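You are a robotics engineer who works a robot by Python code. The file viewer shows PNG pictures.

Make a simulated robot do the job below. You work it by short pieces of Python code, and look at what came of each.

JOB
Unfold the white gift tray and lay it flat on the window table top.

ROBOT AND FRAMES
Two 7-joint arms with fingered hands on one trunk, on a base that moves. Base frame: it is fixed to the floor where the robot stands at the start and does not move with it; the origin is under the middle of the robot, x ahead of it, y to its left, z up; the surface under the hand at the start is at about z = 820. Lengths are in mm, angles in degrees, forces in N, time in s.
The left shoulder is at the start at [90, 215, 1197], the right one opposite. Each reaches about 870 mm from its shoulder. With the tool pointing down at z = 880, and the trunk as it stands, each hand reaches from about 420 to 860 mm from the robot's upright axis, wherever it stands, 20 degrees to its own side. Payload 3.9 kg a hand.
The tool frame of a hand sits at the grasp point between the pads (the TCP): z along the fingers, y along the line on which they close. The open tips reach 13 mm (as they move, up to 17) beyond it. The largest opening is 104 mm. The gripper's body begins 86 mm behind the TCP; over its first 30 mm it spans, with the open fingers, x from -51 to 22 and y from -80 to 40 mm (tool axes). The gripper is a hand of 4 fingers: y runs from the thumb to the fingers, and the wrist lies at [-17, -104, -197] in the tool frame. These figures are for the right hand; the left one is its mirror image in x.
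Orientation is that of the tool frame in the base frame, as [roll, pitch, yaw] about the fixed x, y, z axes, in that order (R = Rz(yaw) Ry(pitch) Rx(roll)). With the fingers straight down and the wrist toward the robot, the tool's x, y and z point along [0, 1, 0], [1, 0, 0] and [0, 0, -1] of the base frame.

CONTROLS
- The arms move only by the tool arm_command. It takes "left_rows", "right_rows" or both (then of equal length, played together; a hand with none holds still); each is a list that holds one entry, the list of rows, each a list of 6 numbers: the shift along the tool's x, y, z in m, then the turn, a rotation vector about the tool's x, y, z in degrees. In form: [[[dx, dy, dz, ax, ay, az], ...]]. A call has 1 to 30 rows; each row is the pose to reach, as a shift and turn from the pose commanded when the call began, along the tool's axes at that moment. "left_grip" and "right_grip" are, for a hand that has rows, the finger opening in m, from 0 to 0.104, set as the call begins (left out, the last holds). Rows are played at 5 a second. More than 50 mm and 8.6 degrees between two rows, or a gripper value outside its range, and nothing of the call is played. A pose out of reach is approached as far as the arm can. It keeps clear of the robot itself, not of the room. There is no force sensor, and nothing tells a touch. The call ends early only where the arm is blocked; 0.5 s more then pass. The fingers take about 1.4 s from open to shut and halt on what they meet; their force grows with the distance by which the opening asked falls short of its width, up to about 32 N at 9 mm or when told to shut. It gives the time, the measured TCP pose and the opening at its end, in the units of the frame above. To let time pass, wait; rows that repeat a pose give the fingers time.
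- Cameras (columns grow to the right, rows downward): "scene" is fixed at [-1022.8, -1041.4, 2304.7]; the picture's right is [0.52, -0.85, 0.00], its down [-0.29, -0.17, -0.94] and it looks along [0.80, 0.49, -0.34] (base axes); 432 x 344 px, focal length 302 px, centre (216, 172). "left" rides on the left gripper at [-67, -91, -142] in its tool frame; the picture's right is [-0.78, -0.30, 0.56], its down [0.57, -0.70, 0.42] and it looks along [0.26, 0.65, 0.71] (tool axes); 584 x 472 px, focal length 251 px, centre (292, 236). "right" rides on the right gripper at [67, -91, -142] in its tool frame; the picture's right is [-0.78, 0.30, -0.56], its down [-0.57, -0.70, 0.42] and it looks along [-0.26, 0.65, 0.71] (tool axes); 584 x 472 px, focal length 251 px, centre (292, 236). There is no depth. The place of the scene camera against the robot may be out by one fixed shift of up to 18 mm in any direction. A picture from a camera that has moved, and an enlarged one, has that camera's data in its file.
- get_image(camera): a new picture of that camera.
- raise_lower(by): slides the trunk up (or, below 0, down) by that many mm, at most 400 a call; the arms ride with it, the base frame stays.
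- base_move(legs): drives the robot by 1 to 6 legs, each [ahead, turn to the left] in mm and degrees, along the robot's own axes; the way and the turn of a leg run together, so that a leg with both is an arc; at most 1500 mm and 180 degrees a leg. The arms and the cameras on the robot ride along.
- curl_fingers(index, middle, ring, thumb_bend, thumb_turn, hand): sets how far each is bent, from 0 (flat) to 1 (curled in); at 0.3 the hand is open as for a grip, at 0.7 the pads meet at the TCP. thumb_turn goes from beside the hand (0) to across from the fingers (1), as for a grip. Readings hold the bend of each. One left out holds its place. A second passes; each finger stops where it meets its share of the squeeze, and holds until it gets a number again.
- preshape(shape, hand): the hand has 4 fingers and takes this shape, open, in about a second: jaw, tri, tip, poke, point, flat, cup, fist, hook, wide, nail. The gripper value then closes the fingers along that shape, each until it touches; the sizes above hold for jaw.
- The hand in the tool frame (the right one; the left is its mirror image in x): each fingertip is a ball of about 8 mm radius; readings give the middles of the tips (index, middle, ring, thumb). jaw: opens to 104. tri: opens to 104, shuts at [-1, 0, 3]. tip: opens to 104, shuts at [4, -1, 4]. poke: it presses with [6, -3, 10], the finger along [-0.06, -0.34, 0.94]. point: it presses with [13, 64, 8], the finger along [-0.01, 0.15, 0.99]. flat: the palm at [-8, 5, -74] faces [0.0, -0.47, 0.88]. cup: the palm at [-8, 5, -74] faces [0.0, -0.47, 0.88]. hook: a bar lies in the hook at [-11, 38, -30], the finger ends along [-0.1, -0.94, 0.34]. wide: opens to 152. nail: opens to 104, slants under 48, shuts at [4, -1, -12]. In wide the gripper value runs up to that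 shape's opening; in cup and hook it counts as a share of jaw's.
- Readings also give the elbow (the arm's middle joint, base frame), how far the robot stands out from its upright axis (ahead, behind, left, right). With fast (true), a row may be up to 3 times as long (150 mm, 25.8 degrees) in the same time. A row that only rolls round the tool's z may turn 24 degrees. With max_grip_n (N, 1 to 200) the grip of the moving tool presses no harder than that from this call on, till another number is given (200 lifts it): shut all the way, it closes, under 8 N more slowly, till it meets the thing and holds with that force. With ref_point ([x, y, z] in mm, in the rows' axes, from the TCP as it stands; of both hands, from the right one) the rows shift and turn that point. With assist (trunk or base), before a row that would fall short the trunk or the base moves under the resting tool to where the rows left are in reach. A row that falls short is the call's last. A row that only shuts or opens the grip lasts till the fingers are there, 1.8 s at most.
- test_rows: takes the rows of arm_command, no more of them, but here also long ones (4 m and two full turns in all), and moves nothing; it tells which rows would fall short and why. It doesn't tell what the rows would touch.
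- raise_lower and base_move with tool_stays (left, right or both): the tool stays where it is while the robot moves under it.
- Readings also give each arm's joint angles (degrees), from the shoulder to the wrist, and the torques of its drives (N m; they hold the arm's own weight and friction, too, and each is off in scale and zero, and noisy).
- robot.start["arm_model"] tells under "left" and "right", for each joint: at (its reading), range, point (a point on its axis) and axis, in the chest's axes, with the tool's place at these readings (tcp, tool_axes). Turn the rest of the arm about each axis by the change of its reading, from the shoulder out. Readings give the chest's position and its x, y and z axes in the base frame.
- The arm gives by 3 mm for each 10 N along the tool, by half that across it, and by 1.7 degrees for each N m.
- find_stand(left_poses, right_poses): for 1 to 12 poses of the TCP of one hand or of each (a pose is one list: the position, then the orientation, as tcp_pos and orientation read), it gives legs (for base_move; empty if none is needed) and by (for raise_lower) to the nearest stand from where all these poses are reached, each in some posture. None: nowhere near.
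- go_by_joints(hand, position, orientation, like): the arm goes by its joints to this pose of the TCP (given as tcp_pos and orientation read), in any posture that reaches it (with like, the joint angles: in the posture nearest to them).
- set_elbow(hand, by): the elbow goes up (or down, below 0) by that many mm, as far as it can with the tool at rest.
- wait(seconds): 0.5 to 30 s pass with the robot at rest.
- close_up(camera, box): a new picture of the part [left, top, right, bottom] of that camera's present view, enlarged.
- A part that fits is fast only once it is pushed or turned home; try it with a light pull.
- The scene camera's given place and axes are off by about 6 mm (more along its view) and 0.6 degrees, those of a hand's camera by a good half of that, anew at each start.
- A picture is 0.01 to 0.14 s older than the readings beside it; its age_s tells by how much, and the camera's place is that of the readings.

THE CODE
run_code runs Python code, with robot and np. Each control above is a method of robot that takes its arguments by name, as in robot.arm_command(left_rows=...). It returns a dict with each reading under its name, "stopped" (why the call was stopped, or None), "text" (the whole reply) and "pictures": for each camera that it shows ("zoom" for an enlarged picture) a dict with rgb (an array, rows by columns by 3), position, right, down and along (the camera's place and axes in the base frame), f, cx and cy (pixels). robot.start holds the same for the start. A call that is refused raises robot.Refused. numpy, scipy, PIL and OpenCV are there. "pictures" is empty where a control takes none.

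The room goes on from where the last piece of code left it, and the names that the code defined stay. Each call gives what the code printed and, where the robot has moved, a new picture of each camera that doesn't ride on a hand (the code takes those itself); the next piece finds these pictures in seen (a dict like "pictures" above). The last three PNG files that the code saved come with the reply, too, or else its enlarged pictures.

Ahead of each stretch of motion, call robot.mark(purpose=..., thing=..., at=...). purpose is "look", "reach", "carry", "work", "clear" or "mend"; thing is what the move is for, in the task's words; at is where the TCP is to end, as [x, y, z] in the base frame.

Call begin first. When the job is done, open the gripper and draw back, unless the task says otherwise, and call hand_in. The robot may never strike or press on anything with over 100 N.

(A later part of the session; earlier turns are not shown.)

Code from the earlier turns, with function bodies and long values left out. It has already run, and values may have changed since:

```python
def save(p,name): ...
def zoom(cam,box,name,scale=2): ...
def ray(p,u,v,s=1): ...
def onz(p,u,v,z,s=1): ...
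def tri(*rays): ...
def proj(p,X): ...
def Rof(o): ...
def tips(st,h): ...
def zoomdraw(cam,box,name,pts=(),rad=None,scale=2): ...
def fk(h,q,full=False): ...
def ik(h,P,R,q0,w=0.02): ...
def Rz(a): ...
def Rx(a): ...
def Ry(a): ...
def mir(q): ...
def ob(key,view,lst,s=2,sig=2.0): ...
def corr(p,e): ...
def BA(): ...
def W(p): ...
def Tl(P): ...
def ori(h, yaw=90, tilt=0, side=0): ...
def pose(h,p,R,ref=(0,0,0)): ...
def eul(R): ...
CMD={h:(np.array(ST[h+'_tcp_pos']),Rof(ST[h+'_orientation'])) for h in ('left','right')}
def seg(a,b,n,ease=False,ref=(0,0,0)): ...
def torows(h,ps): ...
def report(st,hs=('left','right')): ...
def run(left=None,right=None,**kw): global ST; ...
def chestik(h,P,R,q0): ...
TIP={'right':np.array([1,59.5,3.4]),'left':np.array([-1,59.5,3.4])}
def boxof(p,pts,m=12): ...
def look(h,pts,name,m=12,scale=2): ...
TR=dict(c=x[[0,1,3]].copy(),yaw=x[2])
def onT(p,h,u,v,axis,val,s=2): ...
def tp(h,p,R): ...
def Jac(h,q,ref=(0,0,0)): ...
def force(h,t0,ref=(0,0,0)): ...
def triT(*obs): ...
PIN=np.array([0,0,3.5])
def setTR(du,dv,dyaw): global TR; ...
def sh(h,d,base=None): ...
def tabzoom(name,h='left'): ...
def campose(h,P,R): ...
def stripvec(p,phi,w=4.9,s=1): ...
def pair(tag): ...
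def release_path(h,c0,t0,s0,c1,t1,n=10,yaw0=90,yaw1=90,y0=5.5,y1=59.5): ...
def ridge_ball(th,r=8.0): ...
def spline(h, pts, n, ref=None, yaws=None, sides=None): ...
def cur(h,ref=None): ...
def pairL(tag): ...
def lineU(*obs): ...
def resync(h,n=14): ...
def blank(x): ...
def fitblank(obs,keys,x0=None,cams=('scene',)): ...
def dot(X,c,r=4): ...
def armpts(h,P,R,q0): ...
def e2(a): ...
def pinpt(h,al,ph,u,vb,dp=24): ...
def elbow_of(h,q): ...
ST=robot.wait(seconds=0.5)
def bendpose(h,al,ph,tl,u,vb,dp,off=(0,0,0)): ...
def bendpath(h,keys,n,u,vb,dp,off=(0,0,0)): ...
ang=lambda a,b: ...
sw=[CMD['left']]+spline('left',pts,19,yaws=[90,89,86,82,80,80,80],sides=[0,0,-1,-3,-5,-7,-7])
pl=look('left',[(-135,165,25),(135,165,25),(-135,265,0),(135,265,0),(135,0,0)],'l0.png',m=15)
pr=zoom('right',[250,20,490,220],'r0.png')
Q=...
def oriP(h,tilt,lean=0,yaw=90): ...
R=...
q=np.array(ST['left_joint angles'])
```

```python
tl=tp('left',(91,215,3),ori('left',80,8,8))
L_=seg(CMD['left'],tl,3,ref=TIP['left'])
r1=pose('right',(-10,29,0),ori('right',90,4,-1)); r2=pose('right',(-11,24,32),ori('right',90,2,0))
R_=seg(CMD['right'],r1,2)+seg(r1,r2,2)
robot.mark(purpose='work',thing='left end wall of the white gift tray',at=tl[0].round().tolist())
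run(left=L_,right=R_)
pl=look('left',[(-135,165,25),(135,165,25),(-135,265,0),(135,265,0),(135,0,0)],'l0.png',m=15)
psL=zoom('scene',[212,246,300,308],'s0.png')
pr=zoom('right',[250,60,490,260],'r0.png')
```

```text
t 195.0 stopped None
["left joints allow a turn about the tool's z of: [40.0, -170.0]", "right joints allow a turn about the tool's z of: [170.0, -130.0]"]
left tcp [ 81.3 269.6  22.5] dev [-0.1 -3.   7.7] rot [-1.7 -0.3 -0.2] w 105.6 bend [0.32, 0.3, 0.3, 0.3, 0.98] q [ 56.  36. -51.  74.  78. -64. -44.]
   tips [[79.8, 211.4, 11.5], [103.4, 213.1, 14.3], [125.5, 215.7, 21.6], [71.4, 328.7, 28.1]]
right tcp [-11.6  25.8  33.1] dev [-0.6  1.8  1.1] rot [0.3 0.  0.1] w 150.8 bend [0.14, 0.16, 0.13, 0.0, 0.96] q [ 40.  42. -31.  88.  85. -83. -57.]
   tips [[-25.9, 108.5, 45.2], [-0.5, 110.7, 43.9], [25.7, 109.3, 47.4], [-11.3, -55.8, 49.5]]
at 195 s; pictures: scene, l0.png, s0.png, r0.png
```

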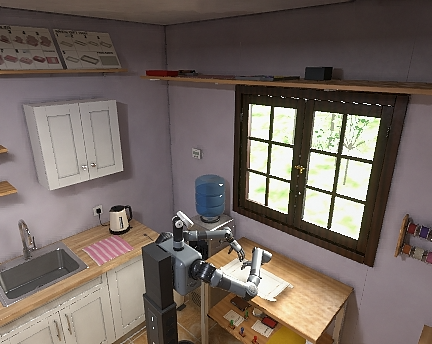

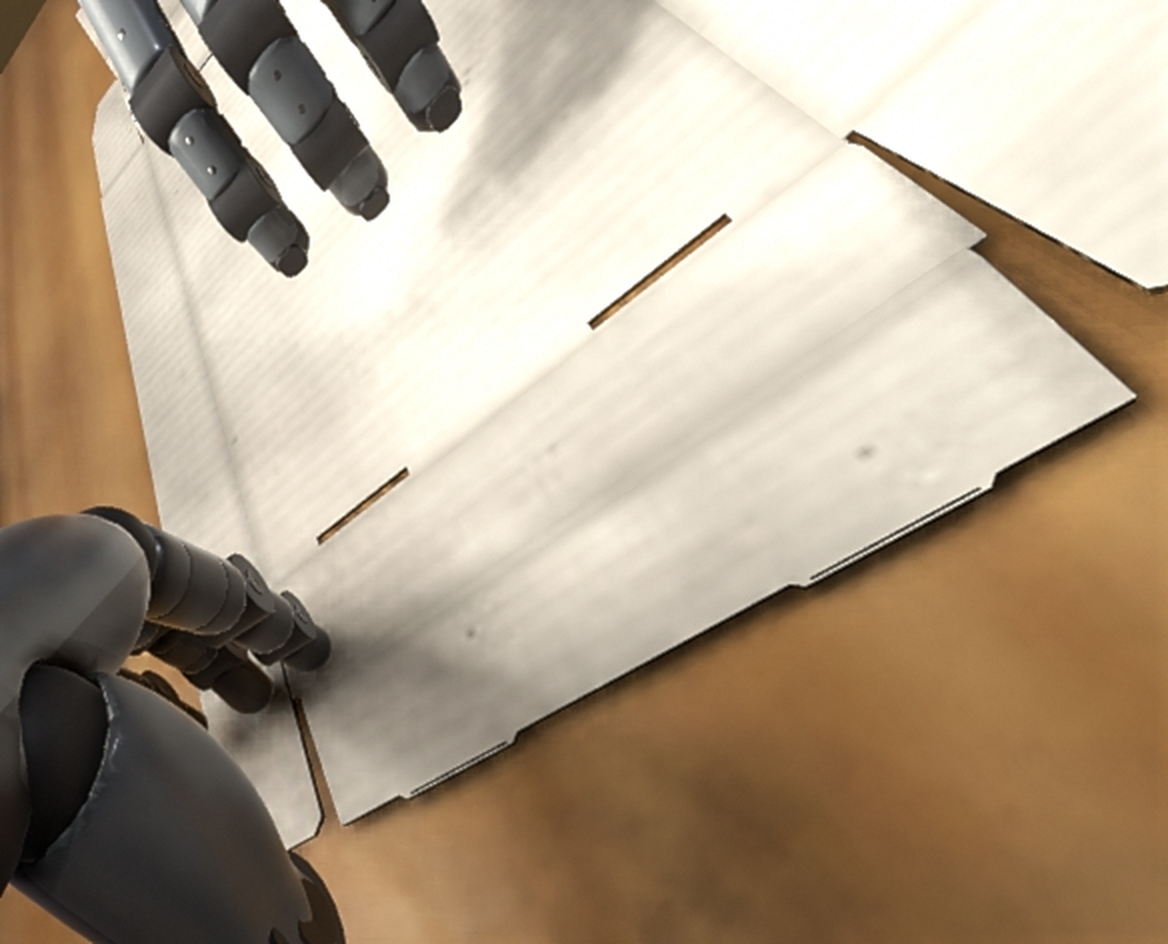

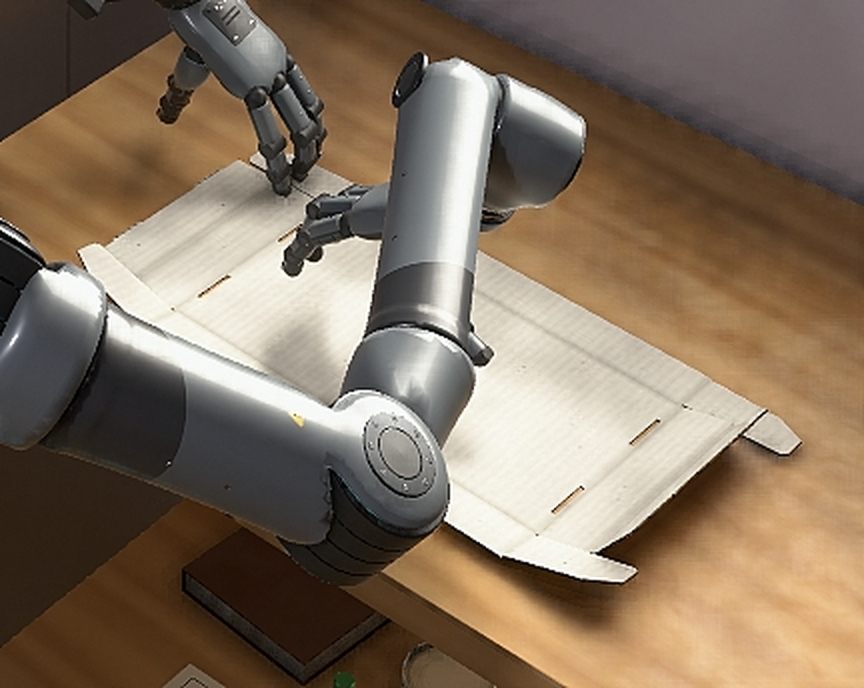

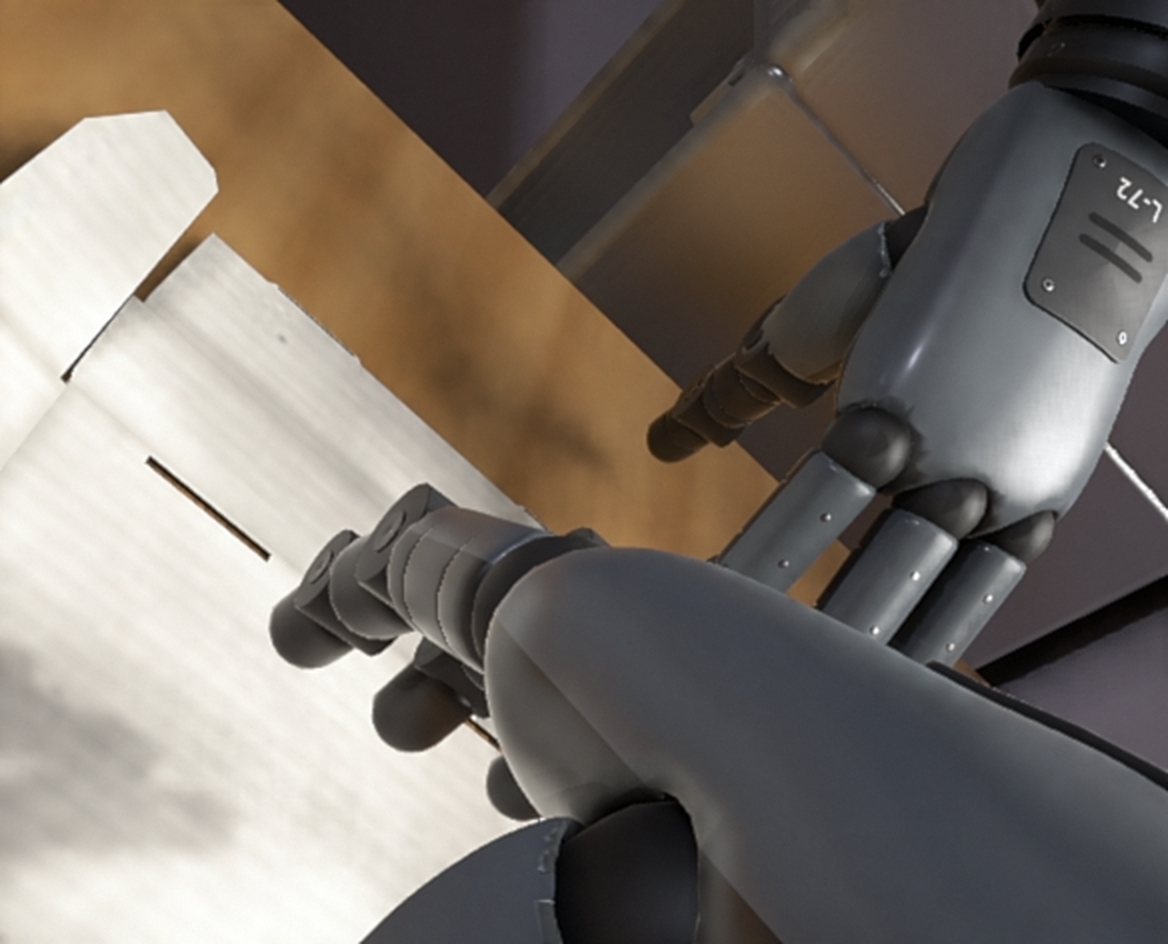

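```python
def splineP(h,pts,n,ref):
    # pts: [u,v,z,tilt,lean]
    from scipy.interpolate import PchipInterpolator
    ex=np.array(pts,float); d=np.r_[0,np.cumsum(np.linalg.norm(np.diff(ex*[1,1,1,1.5,1.5],axis=0),axis=1))]; f=PchipInterpolator(d,ex); out=[]
    for s in np.linspace(0,1,n+1)[1:]:
        s=0.5*s+0.5*(3*s*s-2*s**3); e=f(s*d[-1]); out.append(pose(h,e[:3],oriP(h,e[3],e[4]),ref))
    return out
c0=cur('right',PIN); c1=cur('left'); print(c0,c1)
R_=splineP('right',[[*c0,2,0],[-18,-60,68,-6,5],[-23,-160,80,-17,15],[-26,-221,77,-25,21],[-26,-231,59,-28,22],[-25,-221.5,40.5,-28,22]],17,PIN)
L_=spline('left',[[*c1,8],[89,212,18,8],[68,188,42,8],[0,108,50,8],[-74,22,38,8],[-95,1,19,8],[-96,0,4,8]],15,yaws=[80,80,80,78,77,76,76],sides=[8,8,7,5,4,4,4])
L_=[CMD['left']]*1+L_+[L_[-1]]
print(robot.test_rows(left_rows=torows('left',L_),right_rows=torows('right',R_))['text'][:200])
print([(round(Tl(a[0]+a[1]@TIP['left'])[1]),round(Tl(b[0])[1])) for a,b in zip(L_,R_)])
robot.mark(purpose='reach',thing='right inner flap of the white gift tray',at=R_[-1][0].round().tolist())
run(left=L_,right=R_,right_grip=0.040)
pr=look('right',[(-135,-170,0),(-95,-250,65),(20,-250,45),(20,-200,60),(-135,-255,0)],'r0.png',m=15)
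psL=zoom('scene',[212,246,300,308],'s0.png')
pl=look('left',[(-135,-165,25),(135,-165,25),(-135,-265,0),(135,-265,40),(-135,0,0)],'l0.png',m=15)
```

```text
[-11.    23.88  28.5 ] [ 91. 215.   3.]
every row is in reach
left fingertips at the last pose, as now bent (base frame): [[598.0, -335.0, 825.0], [621.0, -337.0, 825.0], [645.0, -338.0, 831.0], [610.0, -219.0, 844.0]]
right fingertips at t
[(215, 15), (210, 4), (196, -10), (181, -26), (166, -44), (149, -63), (132, -83), (115, -105), (98, -126), (81, -148), (64, -170), (48, -192), (32, -211), (17, -224), (3, -232), (0, -230), (0, -223)]
t 199.7 stopped None
["left joints allow a turn about the tool's z of: [90.0, -100.0]", "right joints allow a turn about the tool's z of: [80.0, -80.0]"]
left tcp [-108.    54.9   24. ] dev [ 1.4 -2.   8.3] rot [-1.1 -0.3 -0. ] w 104.2 bend [0.29, 0.31, 0.3, 0.3, 0.98] q [ 53.  22. -65. 101.  50. -67.   5.]
   tips [[-105.4, -5.5, 13.5], [-82.3, 1.2, 13.9], [-59.7, 4.7, 20.1], [-122.3, 113.0, 30.3]]
right tcp [ -28.8 -222.6   42.5] dev [-2.5  0.5 -0.9] rot [-0.1 -0.1 -0. ] w 41.0 bend [0.55, 0.55, 0.54, 0.54, 1.0] q [  25.   51.    4.   59.  113.  -93. -106.]
   tips [[-36.0, -194.5, 49.2], [-16.5, -198.3, 55.8], [0.9, -202.7, 65.2], [-27.4, -246.9, 26.8]]
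at 200 s; pictures: scene, r0.png, s0.png, l0.png
```

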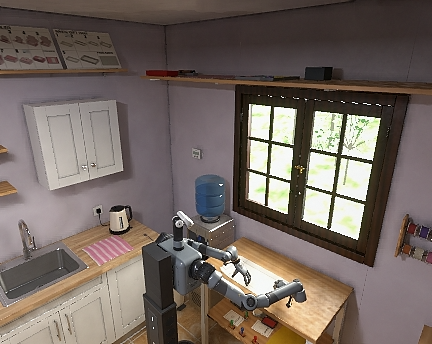

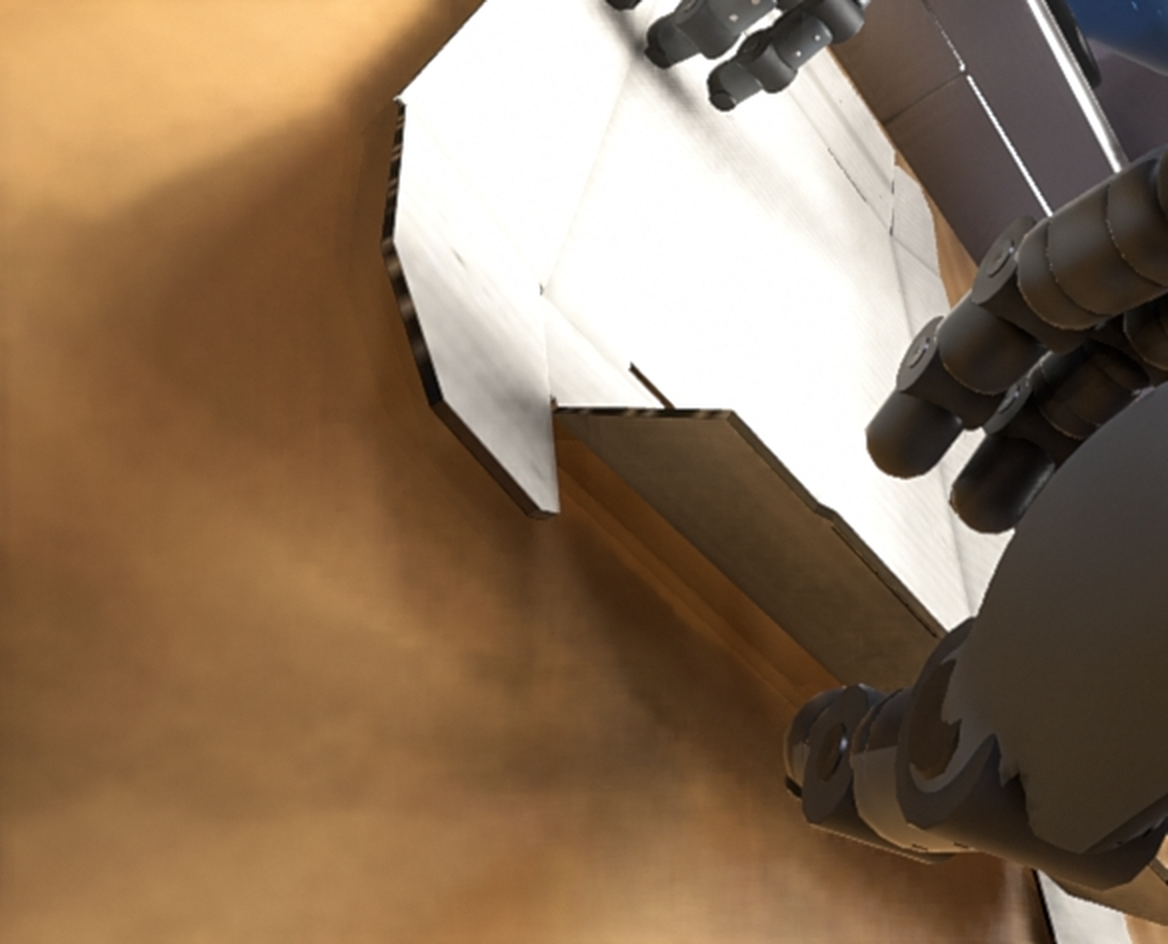

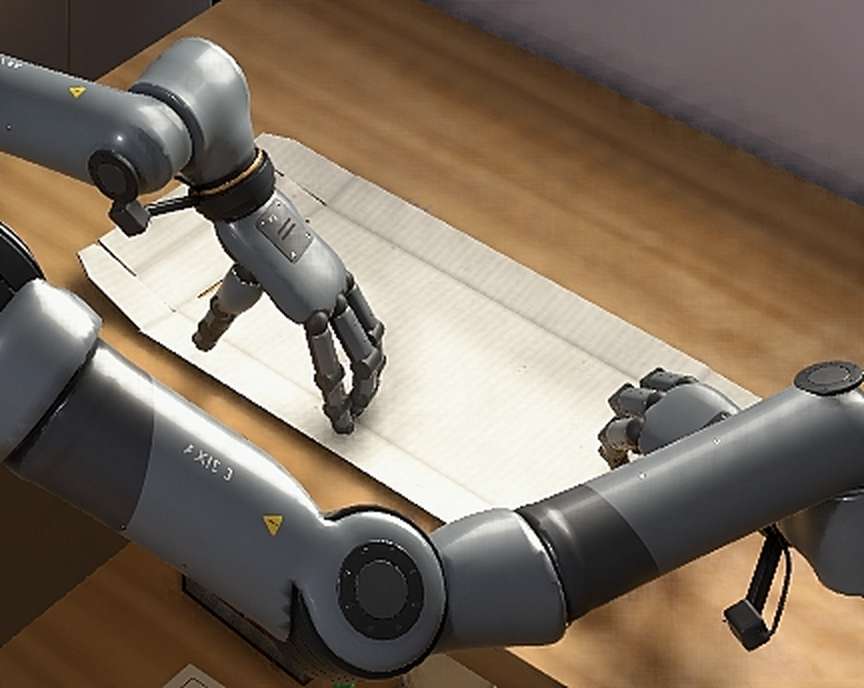

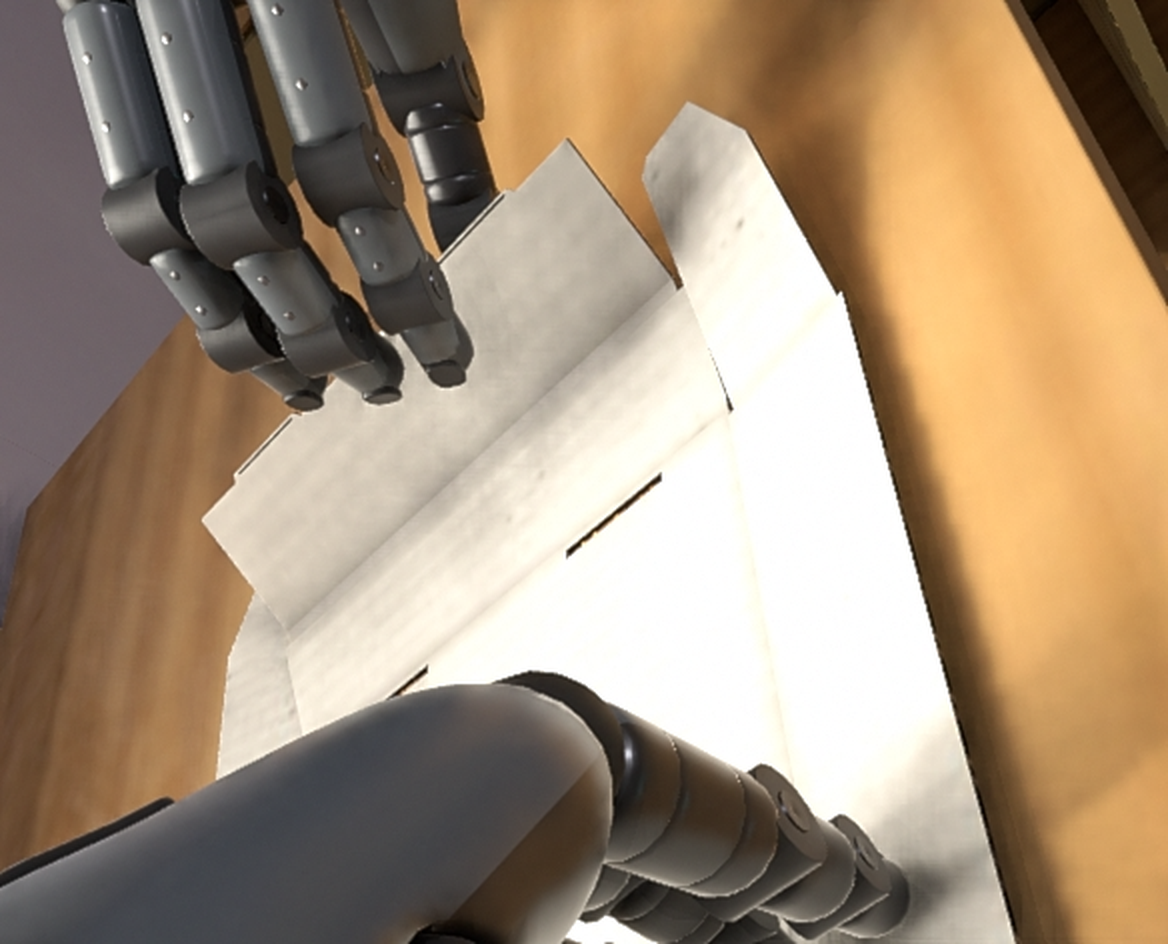

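```python
nm=['flap near','ridge near','floor near','wall corner','ear corner','ear tip outer','ear tip inner','tab','slot']
prs=(((568,139),(734,411)),((683,288),(552,399)),((732,411),(542,292)),((843,292),(400,97)),((749,132),(395,238)),((688,102),(441,398)),((645,178),(559,510)),((506,191),(831,509)),((661,476),(632,364)))
for n_,(a,b) in zip(nm,prs):
    q=triT((pl,'left',*a),(pr,'right',*b)); print(n_,q[0].round(1),q[1])
prz=look('right',[(-95,-168,0),(-85,-215,14),(-95,-215,14)],'r1.png',m=8)
plz=look('left',[(-95,-168,0),(-85,-215,14),(-95,-215,14)],'l1.png',m=8)
```

```text
flap near [ -81.5 -233.8   44.1] [1.2, 1.2]
ridge near [ -85.7 -206.5   10.7] [1.2, 1.2]
floor near [ -87.9 -164.3    1. ] [0.9, 0.9]
wall corner [-128.9 -162.5    7.1] [0.4, 0.4]
ear corner [-120.8 -220.6   20.7] [0.7, 0.7]
ear tip outer [-108.  -245.6   24.9] [0.3, 0.3]
ear tip inner [ -86.7 -242.1   21.1] [1.0, 1.0]
tab [ -60.2 -234.6   45.5] [0.7, 0.7]
slot [ -63.7 -160.3    2.1] [0.8, 0.8]
at 200 s; pictures: r1.png, l1.png
```

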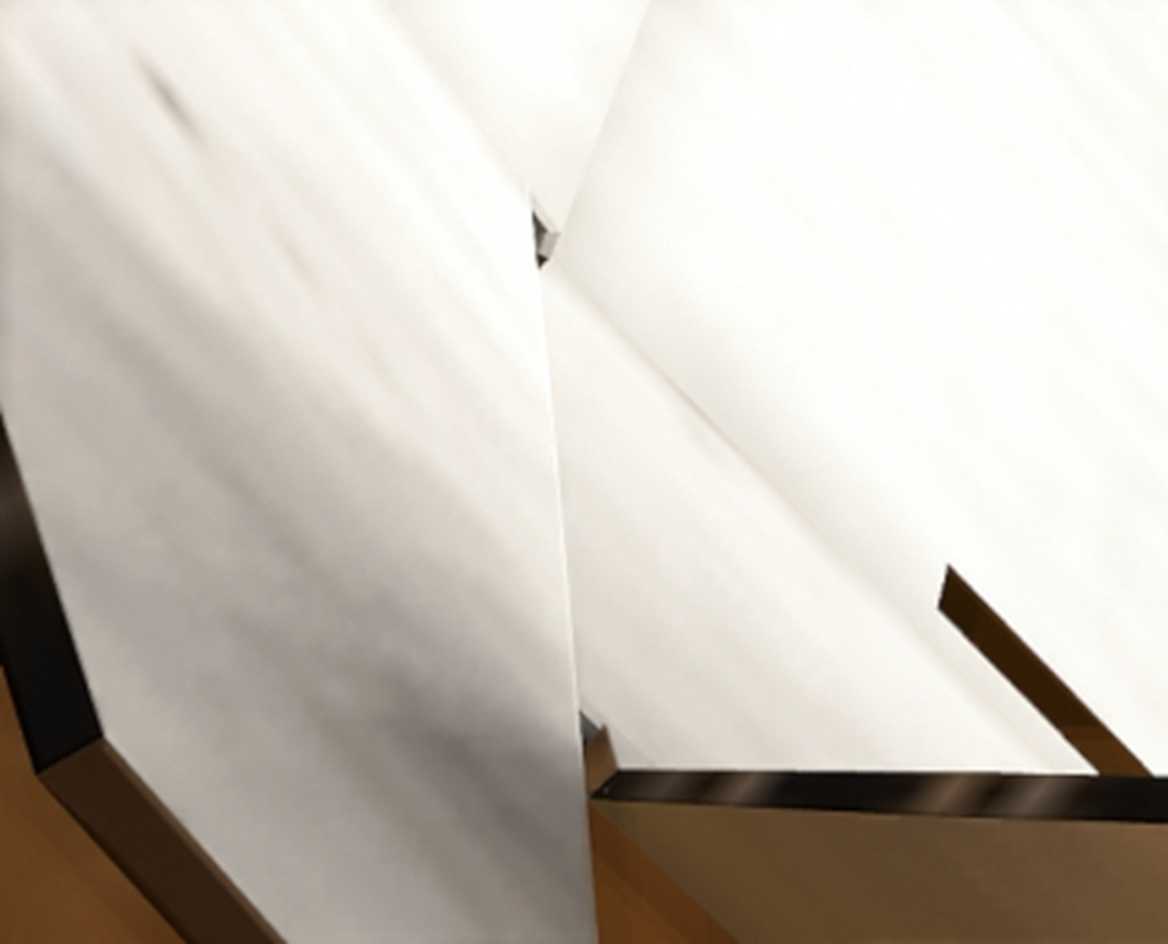

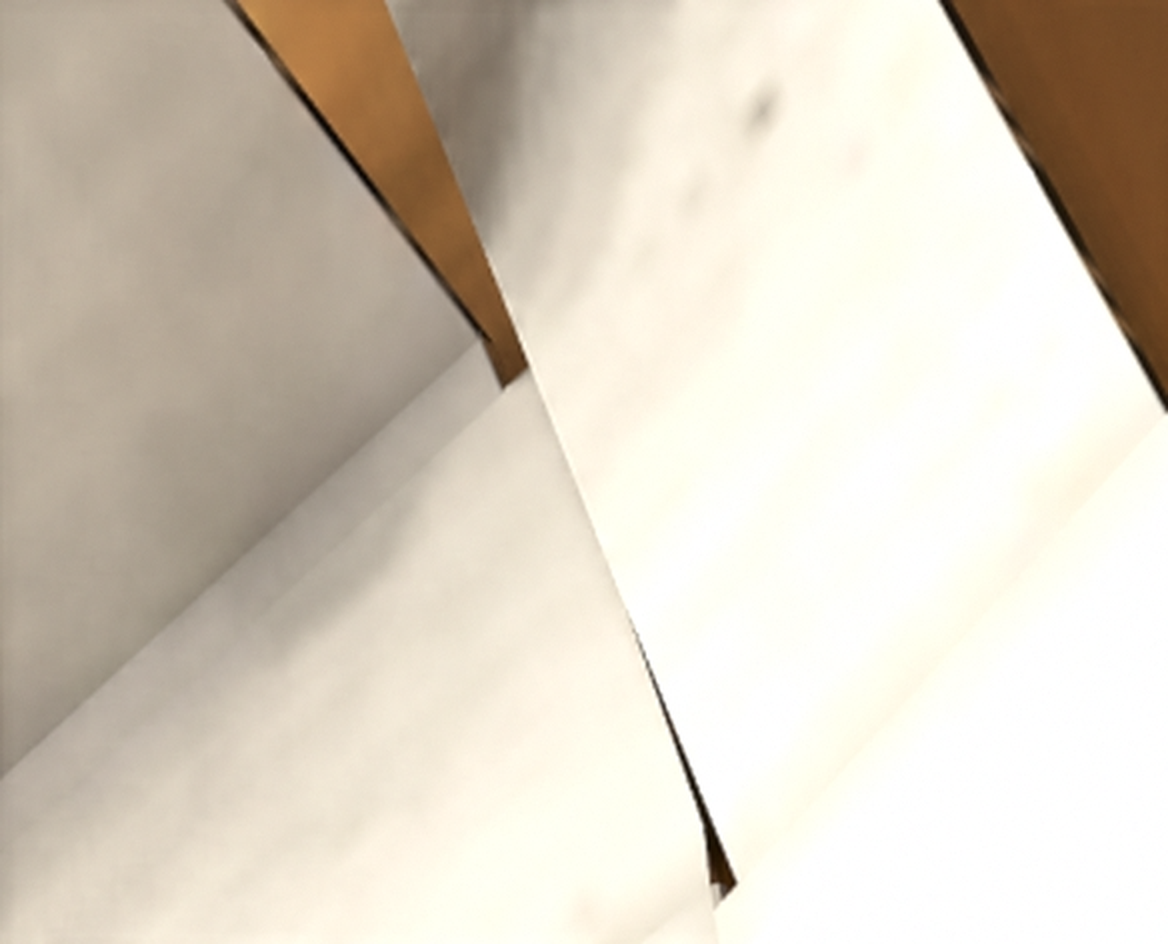

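```python
print(onT(pr,'right',542,292,2,1.6).round(1),onT(pl,'left',732,411,2,1.6).round(1),onT(pr,'right',632,364,2,1.6).round(1),onT(pl,'left',661,476,2,1.6).round(1))
tr_=pose('right',(-25,-215,42.5),oriP('right',-28,22),PIN)
tl=tp('left',(-99,0,3.5),ori('left',76,8,11))
robot.mark(purpose='reach',thing='right inner flap of the white gift tray',at=tr_[0].round().tolist())
run(left=seg(CMD['left'],tl,2,ref=TIP['left']),right=seg(CMD['right'],tr_,2,ref=PIN)+[tr_]*4,right_grip=0.0)
pr=look('right',[(-135,-170,0),(-95,-250,65),(20,-250,45),(20,-200,60),(-135,-255,0)],'r0.png',m=15)
pl=look('left',[(-135,-165,25),(135,-165,25),(-135,-265,0),(135,-265,40),(-135,0,0)],'l0.png',m=15)
plz=look('left',[(-95,-164,0),(-85,-212,14),(-95,-212,14)],'l1.png',m=8)
print(ST['right_fingertips'])
```

```text
[ -87.3 -164.6    1.6] [ -89.5 -162.4    1.6] [ -62.3 -158.4    1.6] [ -64.4 -160.1    1.6]
t 202.1 stopped None
["left joints allow a turn about the tool's z of: [110.0, -100.0]", "right joints allow a turn about the tool's z of: [80.0, -80.0]"]
left tcp [-111.7   50.6   21.9] dev [ 1.1 -6.2  6.6] rot [-1.6 -0.2  0.1] w 101.5 bend [0.33, 0.3, 0.3, 0.3, 0.98] q [ 52.  23. -68. 104.  42. -66.   9.]
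   tips [[-108.8, -7.2, 10.2], [-86.3, -4.9, 13.2], [-63.8, -0.1, 22.5], [-126.1, 108.7, 27.7]]
right tcp [ -26.5 -217.2   44.4] dev [-0.2 -0.6 -1. ] rot [ 0.  -0.2  0.2] w 0.0 bend [0.71, 0.71, 0.7, 0.69, 1.0] q [  24.   52.    2.   61.  115.  -91. -106.]
   tips [[-32.1, -211.2, 39.9], [-16.2, -213.4, 48.4], [1.8, -216.8, 56.4], [-24.5, -224.5, 39.1]]
[[7.7, 3.2, 4.2], [-10.3, 5.2, 2.2], [-30.2, 5.9, 1.0], [-1.4, -9.0, 1.9]]
at 202 s; pictures: scene, r0.png, l0.png, l1.png
```

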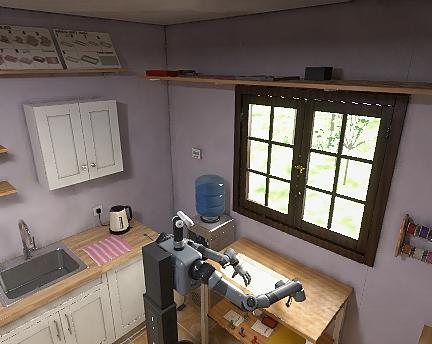

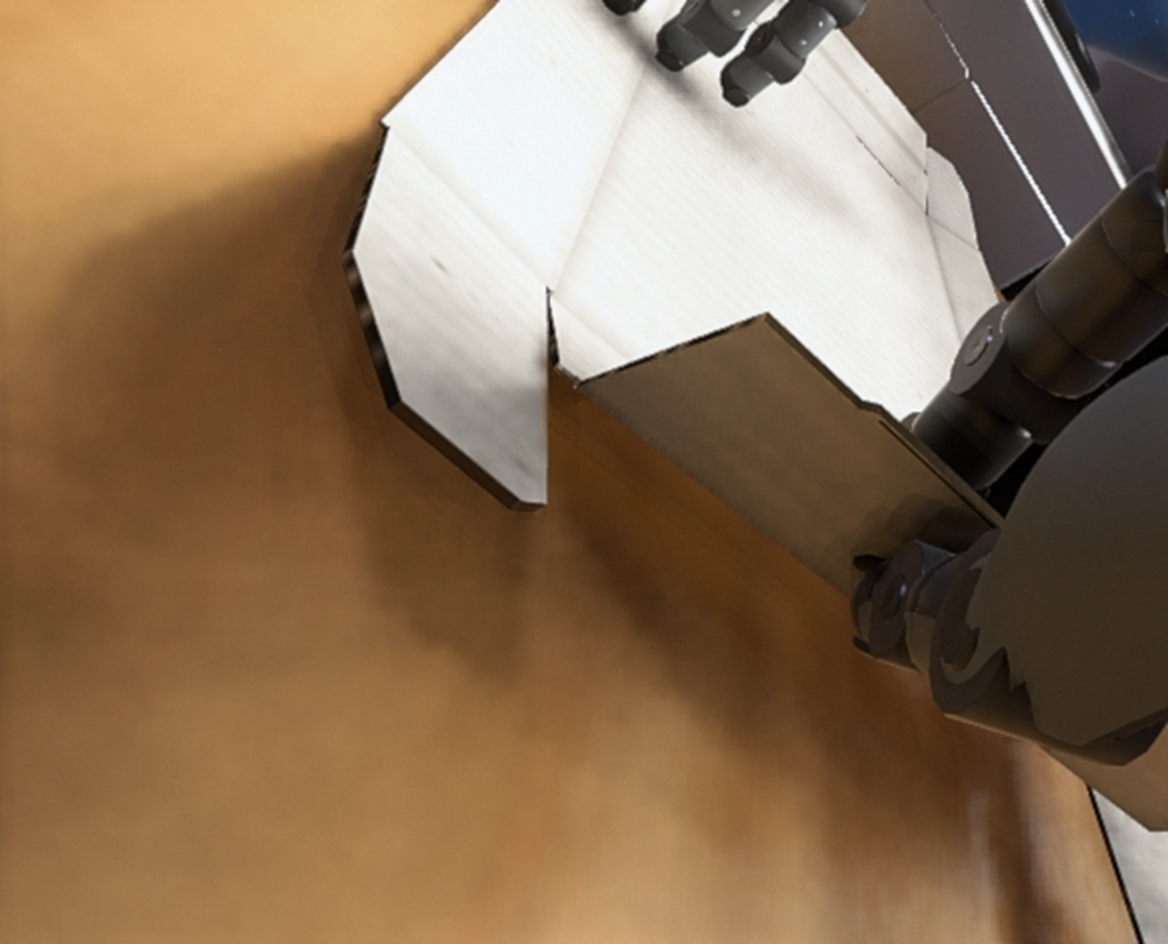

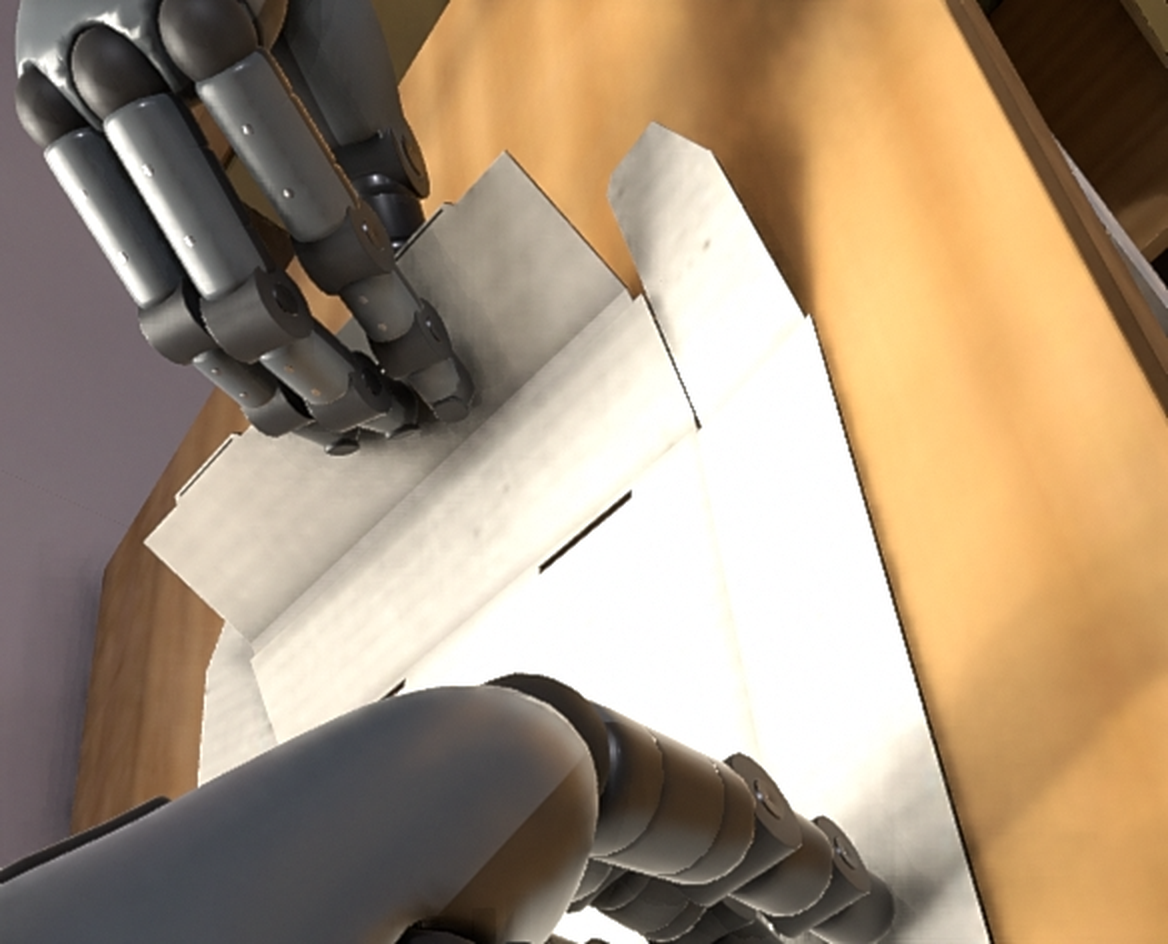

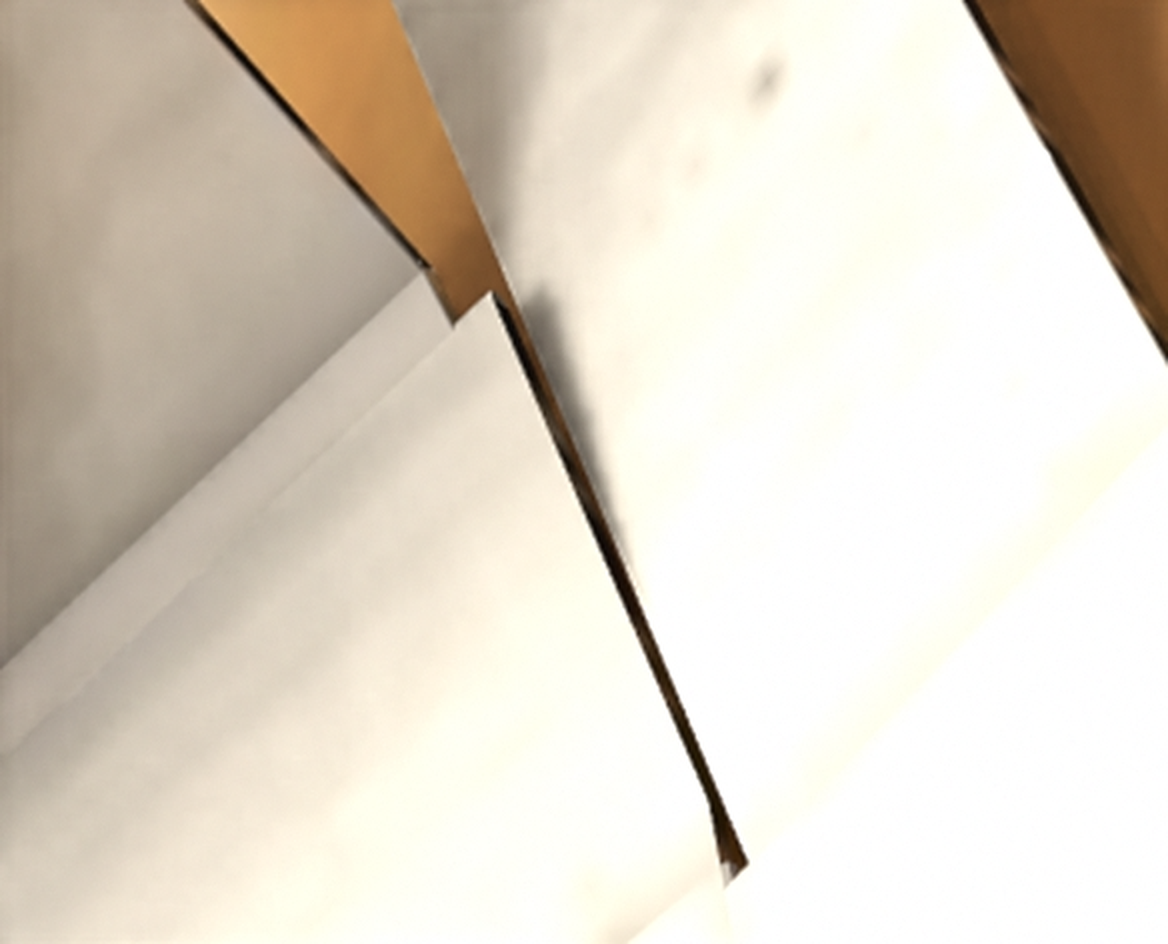

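```python
nm=['flap near','ridge near','floor near','wall corner','tab']
prs=(((505,151),(767,314)),((641,294),(558,366)),((699,428),(549,290)),((810,314),(383,121)),((446,203),(880,405)))
Q=[]
for n_,(a,b) in zip(nm,prs):
    q=triT((pl,'left',*a),(pr,'right',*b)); Q.append(q[0]); print(n_,q[0].round(1),q[1])
print('wall',ang(Q[1],Q[2]),'flap',ang(Q[0],Q[1]))
obs=[(pl,'left',dict(floornR=(699,428),flapnR=(505,151),ridgenR=(641,294),flapfR=(145,543),ridgefR=(251,657))),
(pr,'right',dict(floornR=(549,290),ridgenR=(558,366),flapnR=(767,314)))]
x,z=fitblank(obs,['bR','tR'],dict(lc=59.5,wt=25.5,le=84,wi=8,bR=20,tR=40))
```

```text
flap near [ -87.6 -224.8   53.1] [0.8, 0.8]
ridge near [ -89.4 -204.9   14.2] [0.1, 0.1]
floor near [ -88.4 -164.     0.6] [0.3, 0.3]
wall corner [-129.  -163.3    0.6] [0.1, 0.1]
tab [ -66.8 -226.    57.2] [1.1, 1.1]
wall 18.376365931944626 flap 62.94838968976806
pose [14.1 -0.1 -3.4  0.   0.   0. ] rms 3.96
{'lc': 59.5, 'wt': 25.5, 'le': 84, 'wi': 8, 'bR': np.float64(28.6), 'tR': np.float64(33.9)}
at 202 s; pictures: none, as the robot has not moved
```

```python
print('ridge far',[onT(pl,'left',251,657,2,z_).round(1) for z_ in (10,14.2,18)])
print('flap far',[onT(pl,'left',145,543,2,z_).round(1) for z_ in (48,53,58)])
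print('flap near',[onT(pl,'left',505,151,2,z_).round(1) for z_ in (48,53,58)],[onT(pr,'right',767,314,2,z_).round(1) for z_ in (48,53,58)])
print('slot',onT(pl,'left',631,494,2,1.6).round(1),onT(pl,'left',541,571,2,1.6).round(1),onT(pl,'left',404,684,2,1.6).round(1))
print('crease near',onT(pl,'left',699,428,2,1.6).round(1),onT(pl,'left',757,745,2,1.6).round(1), 'wall edge',onT(pl,'left',810,314,2,1.6).round(1),onT(pl,'left',985,930,2,1.6).round(1))
print('crease near R',onT(pr,'right',553,290,2,1.6).round(1),onT(pr,'right',643,65,2,1.6).round(1),'far left corner',onT(pr,'right',927,215,2,1.6).round(1))
ps=zoom('scene',[212,246,300,308],'s0.png')
```

```text
ridge far [array([ 152.3, -266. ,   10. ]), array([ 141.7, -255.5,   14.2]), array([ 132.2, -246.1,   18. ])]
flap far [array([ 162.3, -312.9,   48. ]), array([ 144.9, -294. ,   53. ]), array([ 127.5, -275. ,   58. ])]
flap near [array([ -82.5, -238.6,   48. ]), array([ -88.7, -223. ,   53. ]), array([ -94.9, -207.5,   58. ])] [array([ -80. , -209.1,   48. ]), array([ -86.3, -223.1,   53. ]), array([ -92.6, -237. ,   58. ])]
slot [ -62.1 -163.6    1.6] [ -21.5 -169.8    1.6] [  53.7 -183.     1.6]
crease near [ -89.6 -162.     1.6] [-88.2 -60.3   1.6] wall edge [-129.7 -161.5    1.6] [-129.9    8.4    1.6]
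crease near R [ -87.9 -164.4    1.6] [-89.  -16.6   1.6] far left corner [158.5 320.7   1.6]
at 202 s; pictures: s0.png
```

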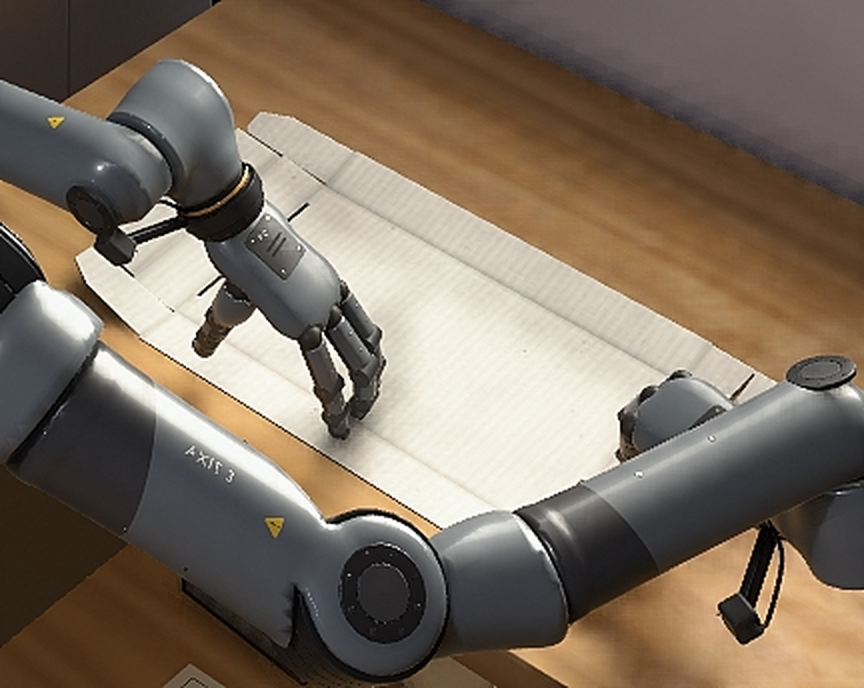

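```python
def bendpath(h,keys,n,u,vb,dp,lean):
    from scipy.interpolate import PchipInterpolator
    k=np.array(keys,float); s=np.r_[0,np.cumsum(np.linalg.norm(np.diff(k,axis=0),axis=1))]; f=PchipInterpolator(s,k); out=[]
    for t in np.linspace(0,1,n+1)[1:]:
        al,ph,tl,dz=f(t*s[-1]); out.append(pose(h,pinpt(h,al,ph,u,vb,dp)+[0,0,dz],oriP(h,tl,lean),PIN))
    return out
R_=bendpath('right',[(18,65,-28,8.8),(40,63,-31,8),(58,59,-35,7),(75,53,-41,6),(89,49,-46,5.5)],11,-25,164.8,18.7,22)
print(cur('right',PIN).round(1),[Tl(p[0]+p[1]@PIN).round(1).tolist() for p in R_])
print(robot.test_rows(right_rows=torows('right',R_))['text'][:60])
robot.mark(purpose='work',thing='ridge creases of the right flap of the white gift tray',at=R_[-1][0].round().tolist())
run(right=R_)
pr=look('right',[(-135,-165,0),(-95,-200,90),(20,-200,90),(20,-170,60),(-135,-255,0)],'r0.png',m=15)
pl=look('left',[(-135,-165,25),(135,-165,25),(-135,-265,0),(135,-200,100),(-90,-200,90),(-135,0,0)],'l0.png',m=15)
ps=zoom('scene',[212,246,300,308],'s0.png')
```

```text
[ -25.  -215.    42.5] [[-25.0, -213.1, 46.8], [-25.0, -210.8, 50.9], [-25.0, -208.1, 54.5], [-25.0, -205.1, 57.8], [-25.0, -201.8, 60.4], [-25.0, -198.4, 62.5], [-25.0, -194.9, 64.0], [-25.0, -191.4, 64.9], [-25.0, -187.6, 65.5], [-25.0, -183.5, 65.8], [-25.0, -179.3, 65.6]]
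every row is in reach
right fingertips at the last pose, as 
t 204.7 stopped None
["right joints allow a turn about the tool's z of: [90.0, -80.0]"]
left tcp [-112.1   51.6   23. ] dev [ 0.7 -5.2  7.7] rot [-1.8 -0.2  0.1] w 101.4 bend [0.35, 0.3, 0.3, 0.3, 0.98] q [ 52.  23. -68. 104.  42. -66.   8.]
   tips [[-110.1, -0.4, 11.2], [-86.7, -3.9, 14.5], [-64.2, 0.9, 23.8], [-126.4, 109.8, 28.6]]
right tcp [ -28.2 -182.7   69.3] dev [-1.9 -1.1  1.4] rot [-0.   0.1  0.3] w 0.0 bend [0.71, 0.71, 0.7, 0.69, 1.0] q [  25.   46.    7.   55.  124.  -96. -103.]
   tips [[-33.8, -175.7, 66.9], [-16.5, -181.0, 73.3], [0.2, -186.0, 80.7], [-26.2, -188.1, 61.9]]
at 205 s; pictures: scene, r0.png, l0.png, s0.png
```

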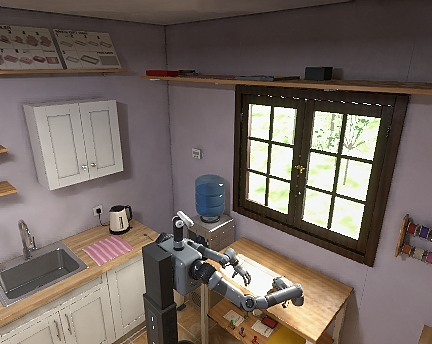

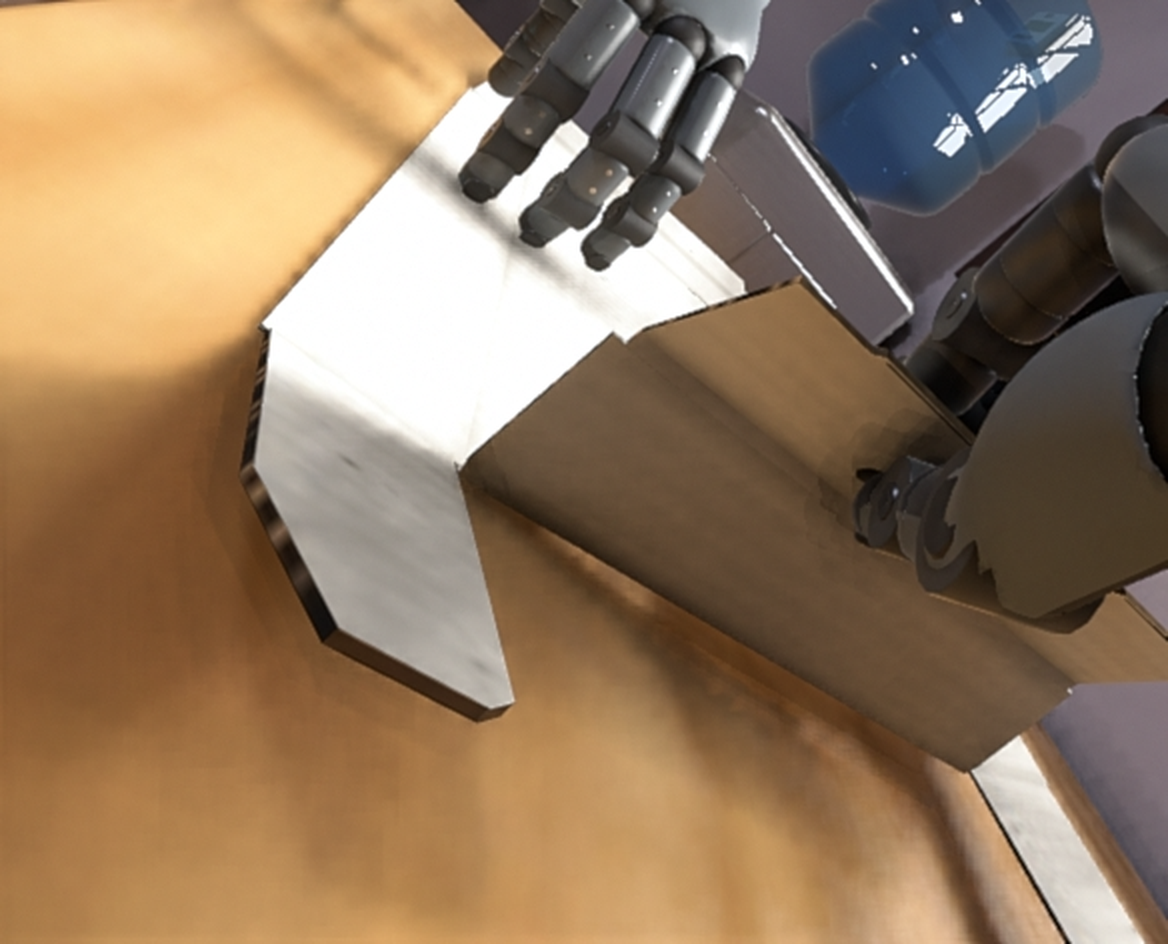

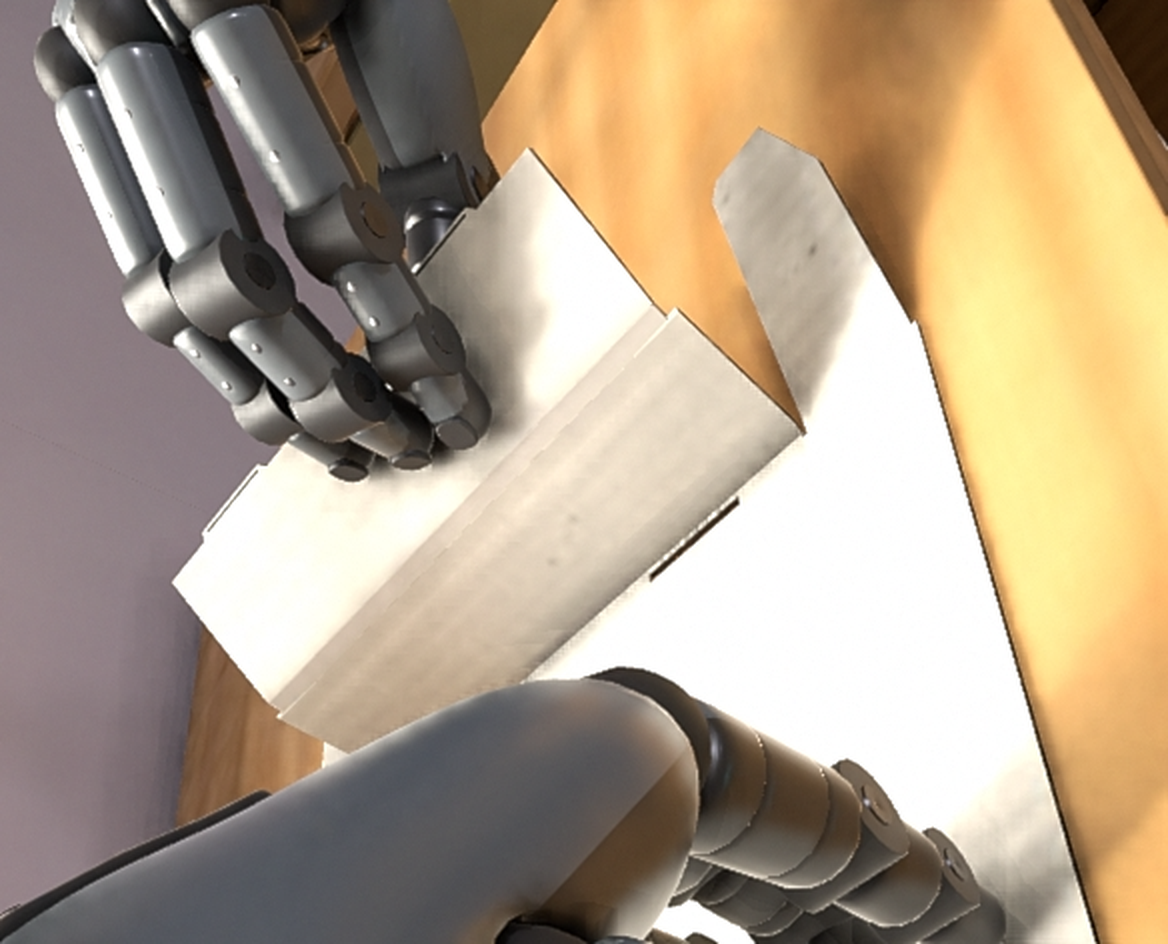

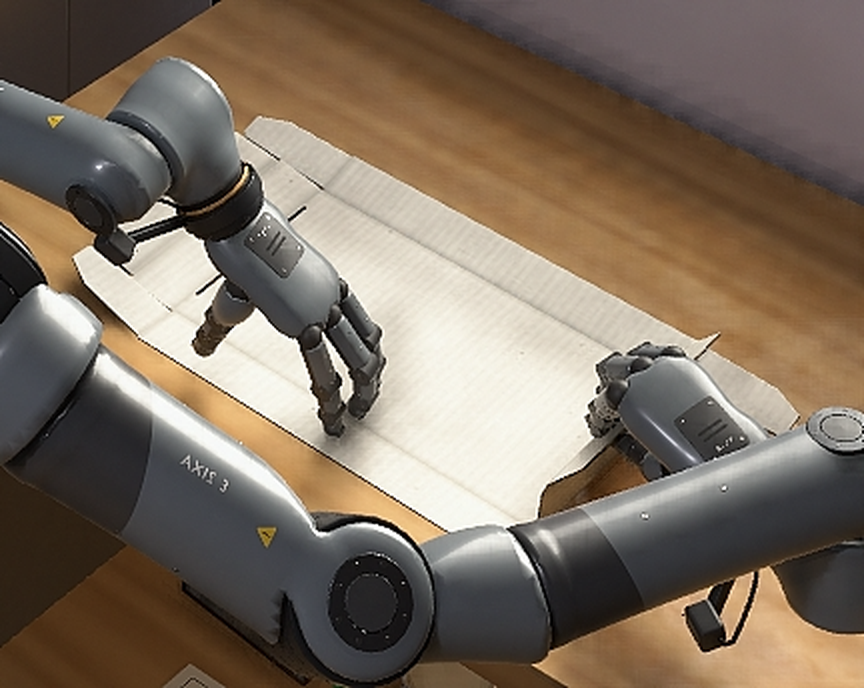

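```python
nm=['flap near','ridge near','floor near','wall corner','tab','ridge far']
prs=(((527,149),(799,277)),((675,309),(612,334)),((804,434),(457,467)),((917,322),(263,323)),((466,209),(889,353)),((277,715),(1069,688)))
Q=[]
for n_,(a,b) in zip(nm,prs):
    q=triT((pl,'left',*a),(pr,'right',*b)); Q.append(q[0]); print(n_,q[0].round(1),q[1])
print('wall',ang(Q[1],Q[2]),'flap',ang(Q[0],Q[1]))
```

```text
flap near [ -87.3 -195.4   77.6] [0.6, 0.6]
ridge near [ -90.8 -168.2   43. ] [0.3, 0.3]
floor near [ -87.3 -161.9    1.9] [0.3, 0.3]
wall corner [-128.3 -160.2    1.9] [0.2, 0.2]
tab [ -65.8 -197.6   80.9] [0.9, 0.9]
ridge far [  89.9 -167.2   58.8] [0.5, 0.5]
wall 81.37909921983251 flap 51.76367673260065
at 205 s; pictures: none, as the robot has not moved
```

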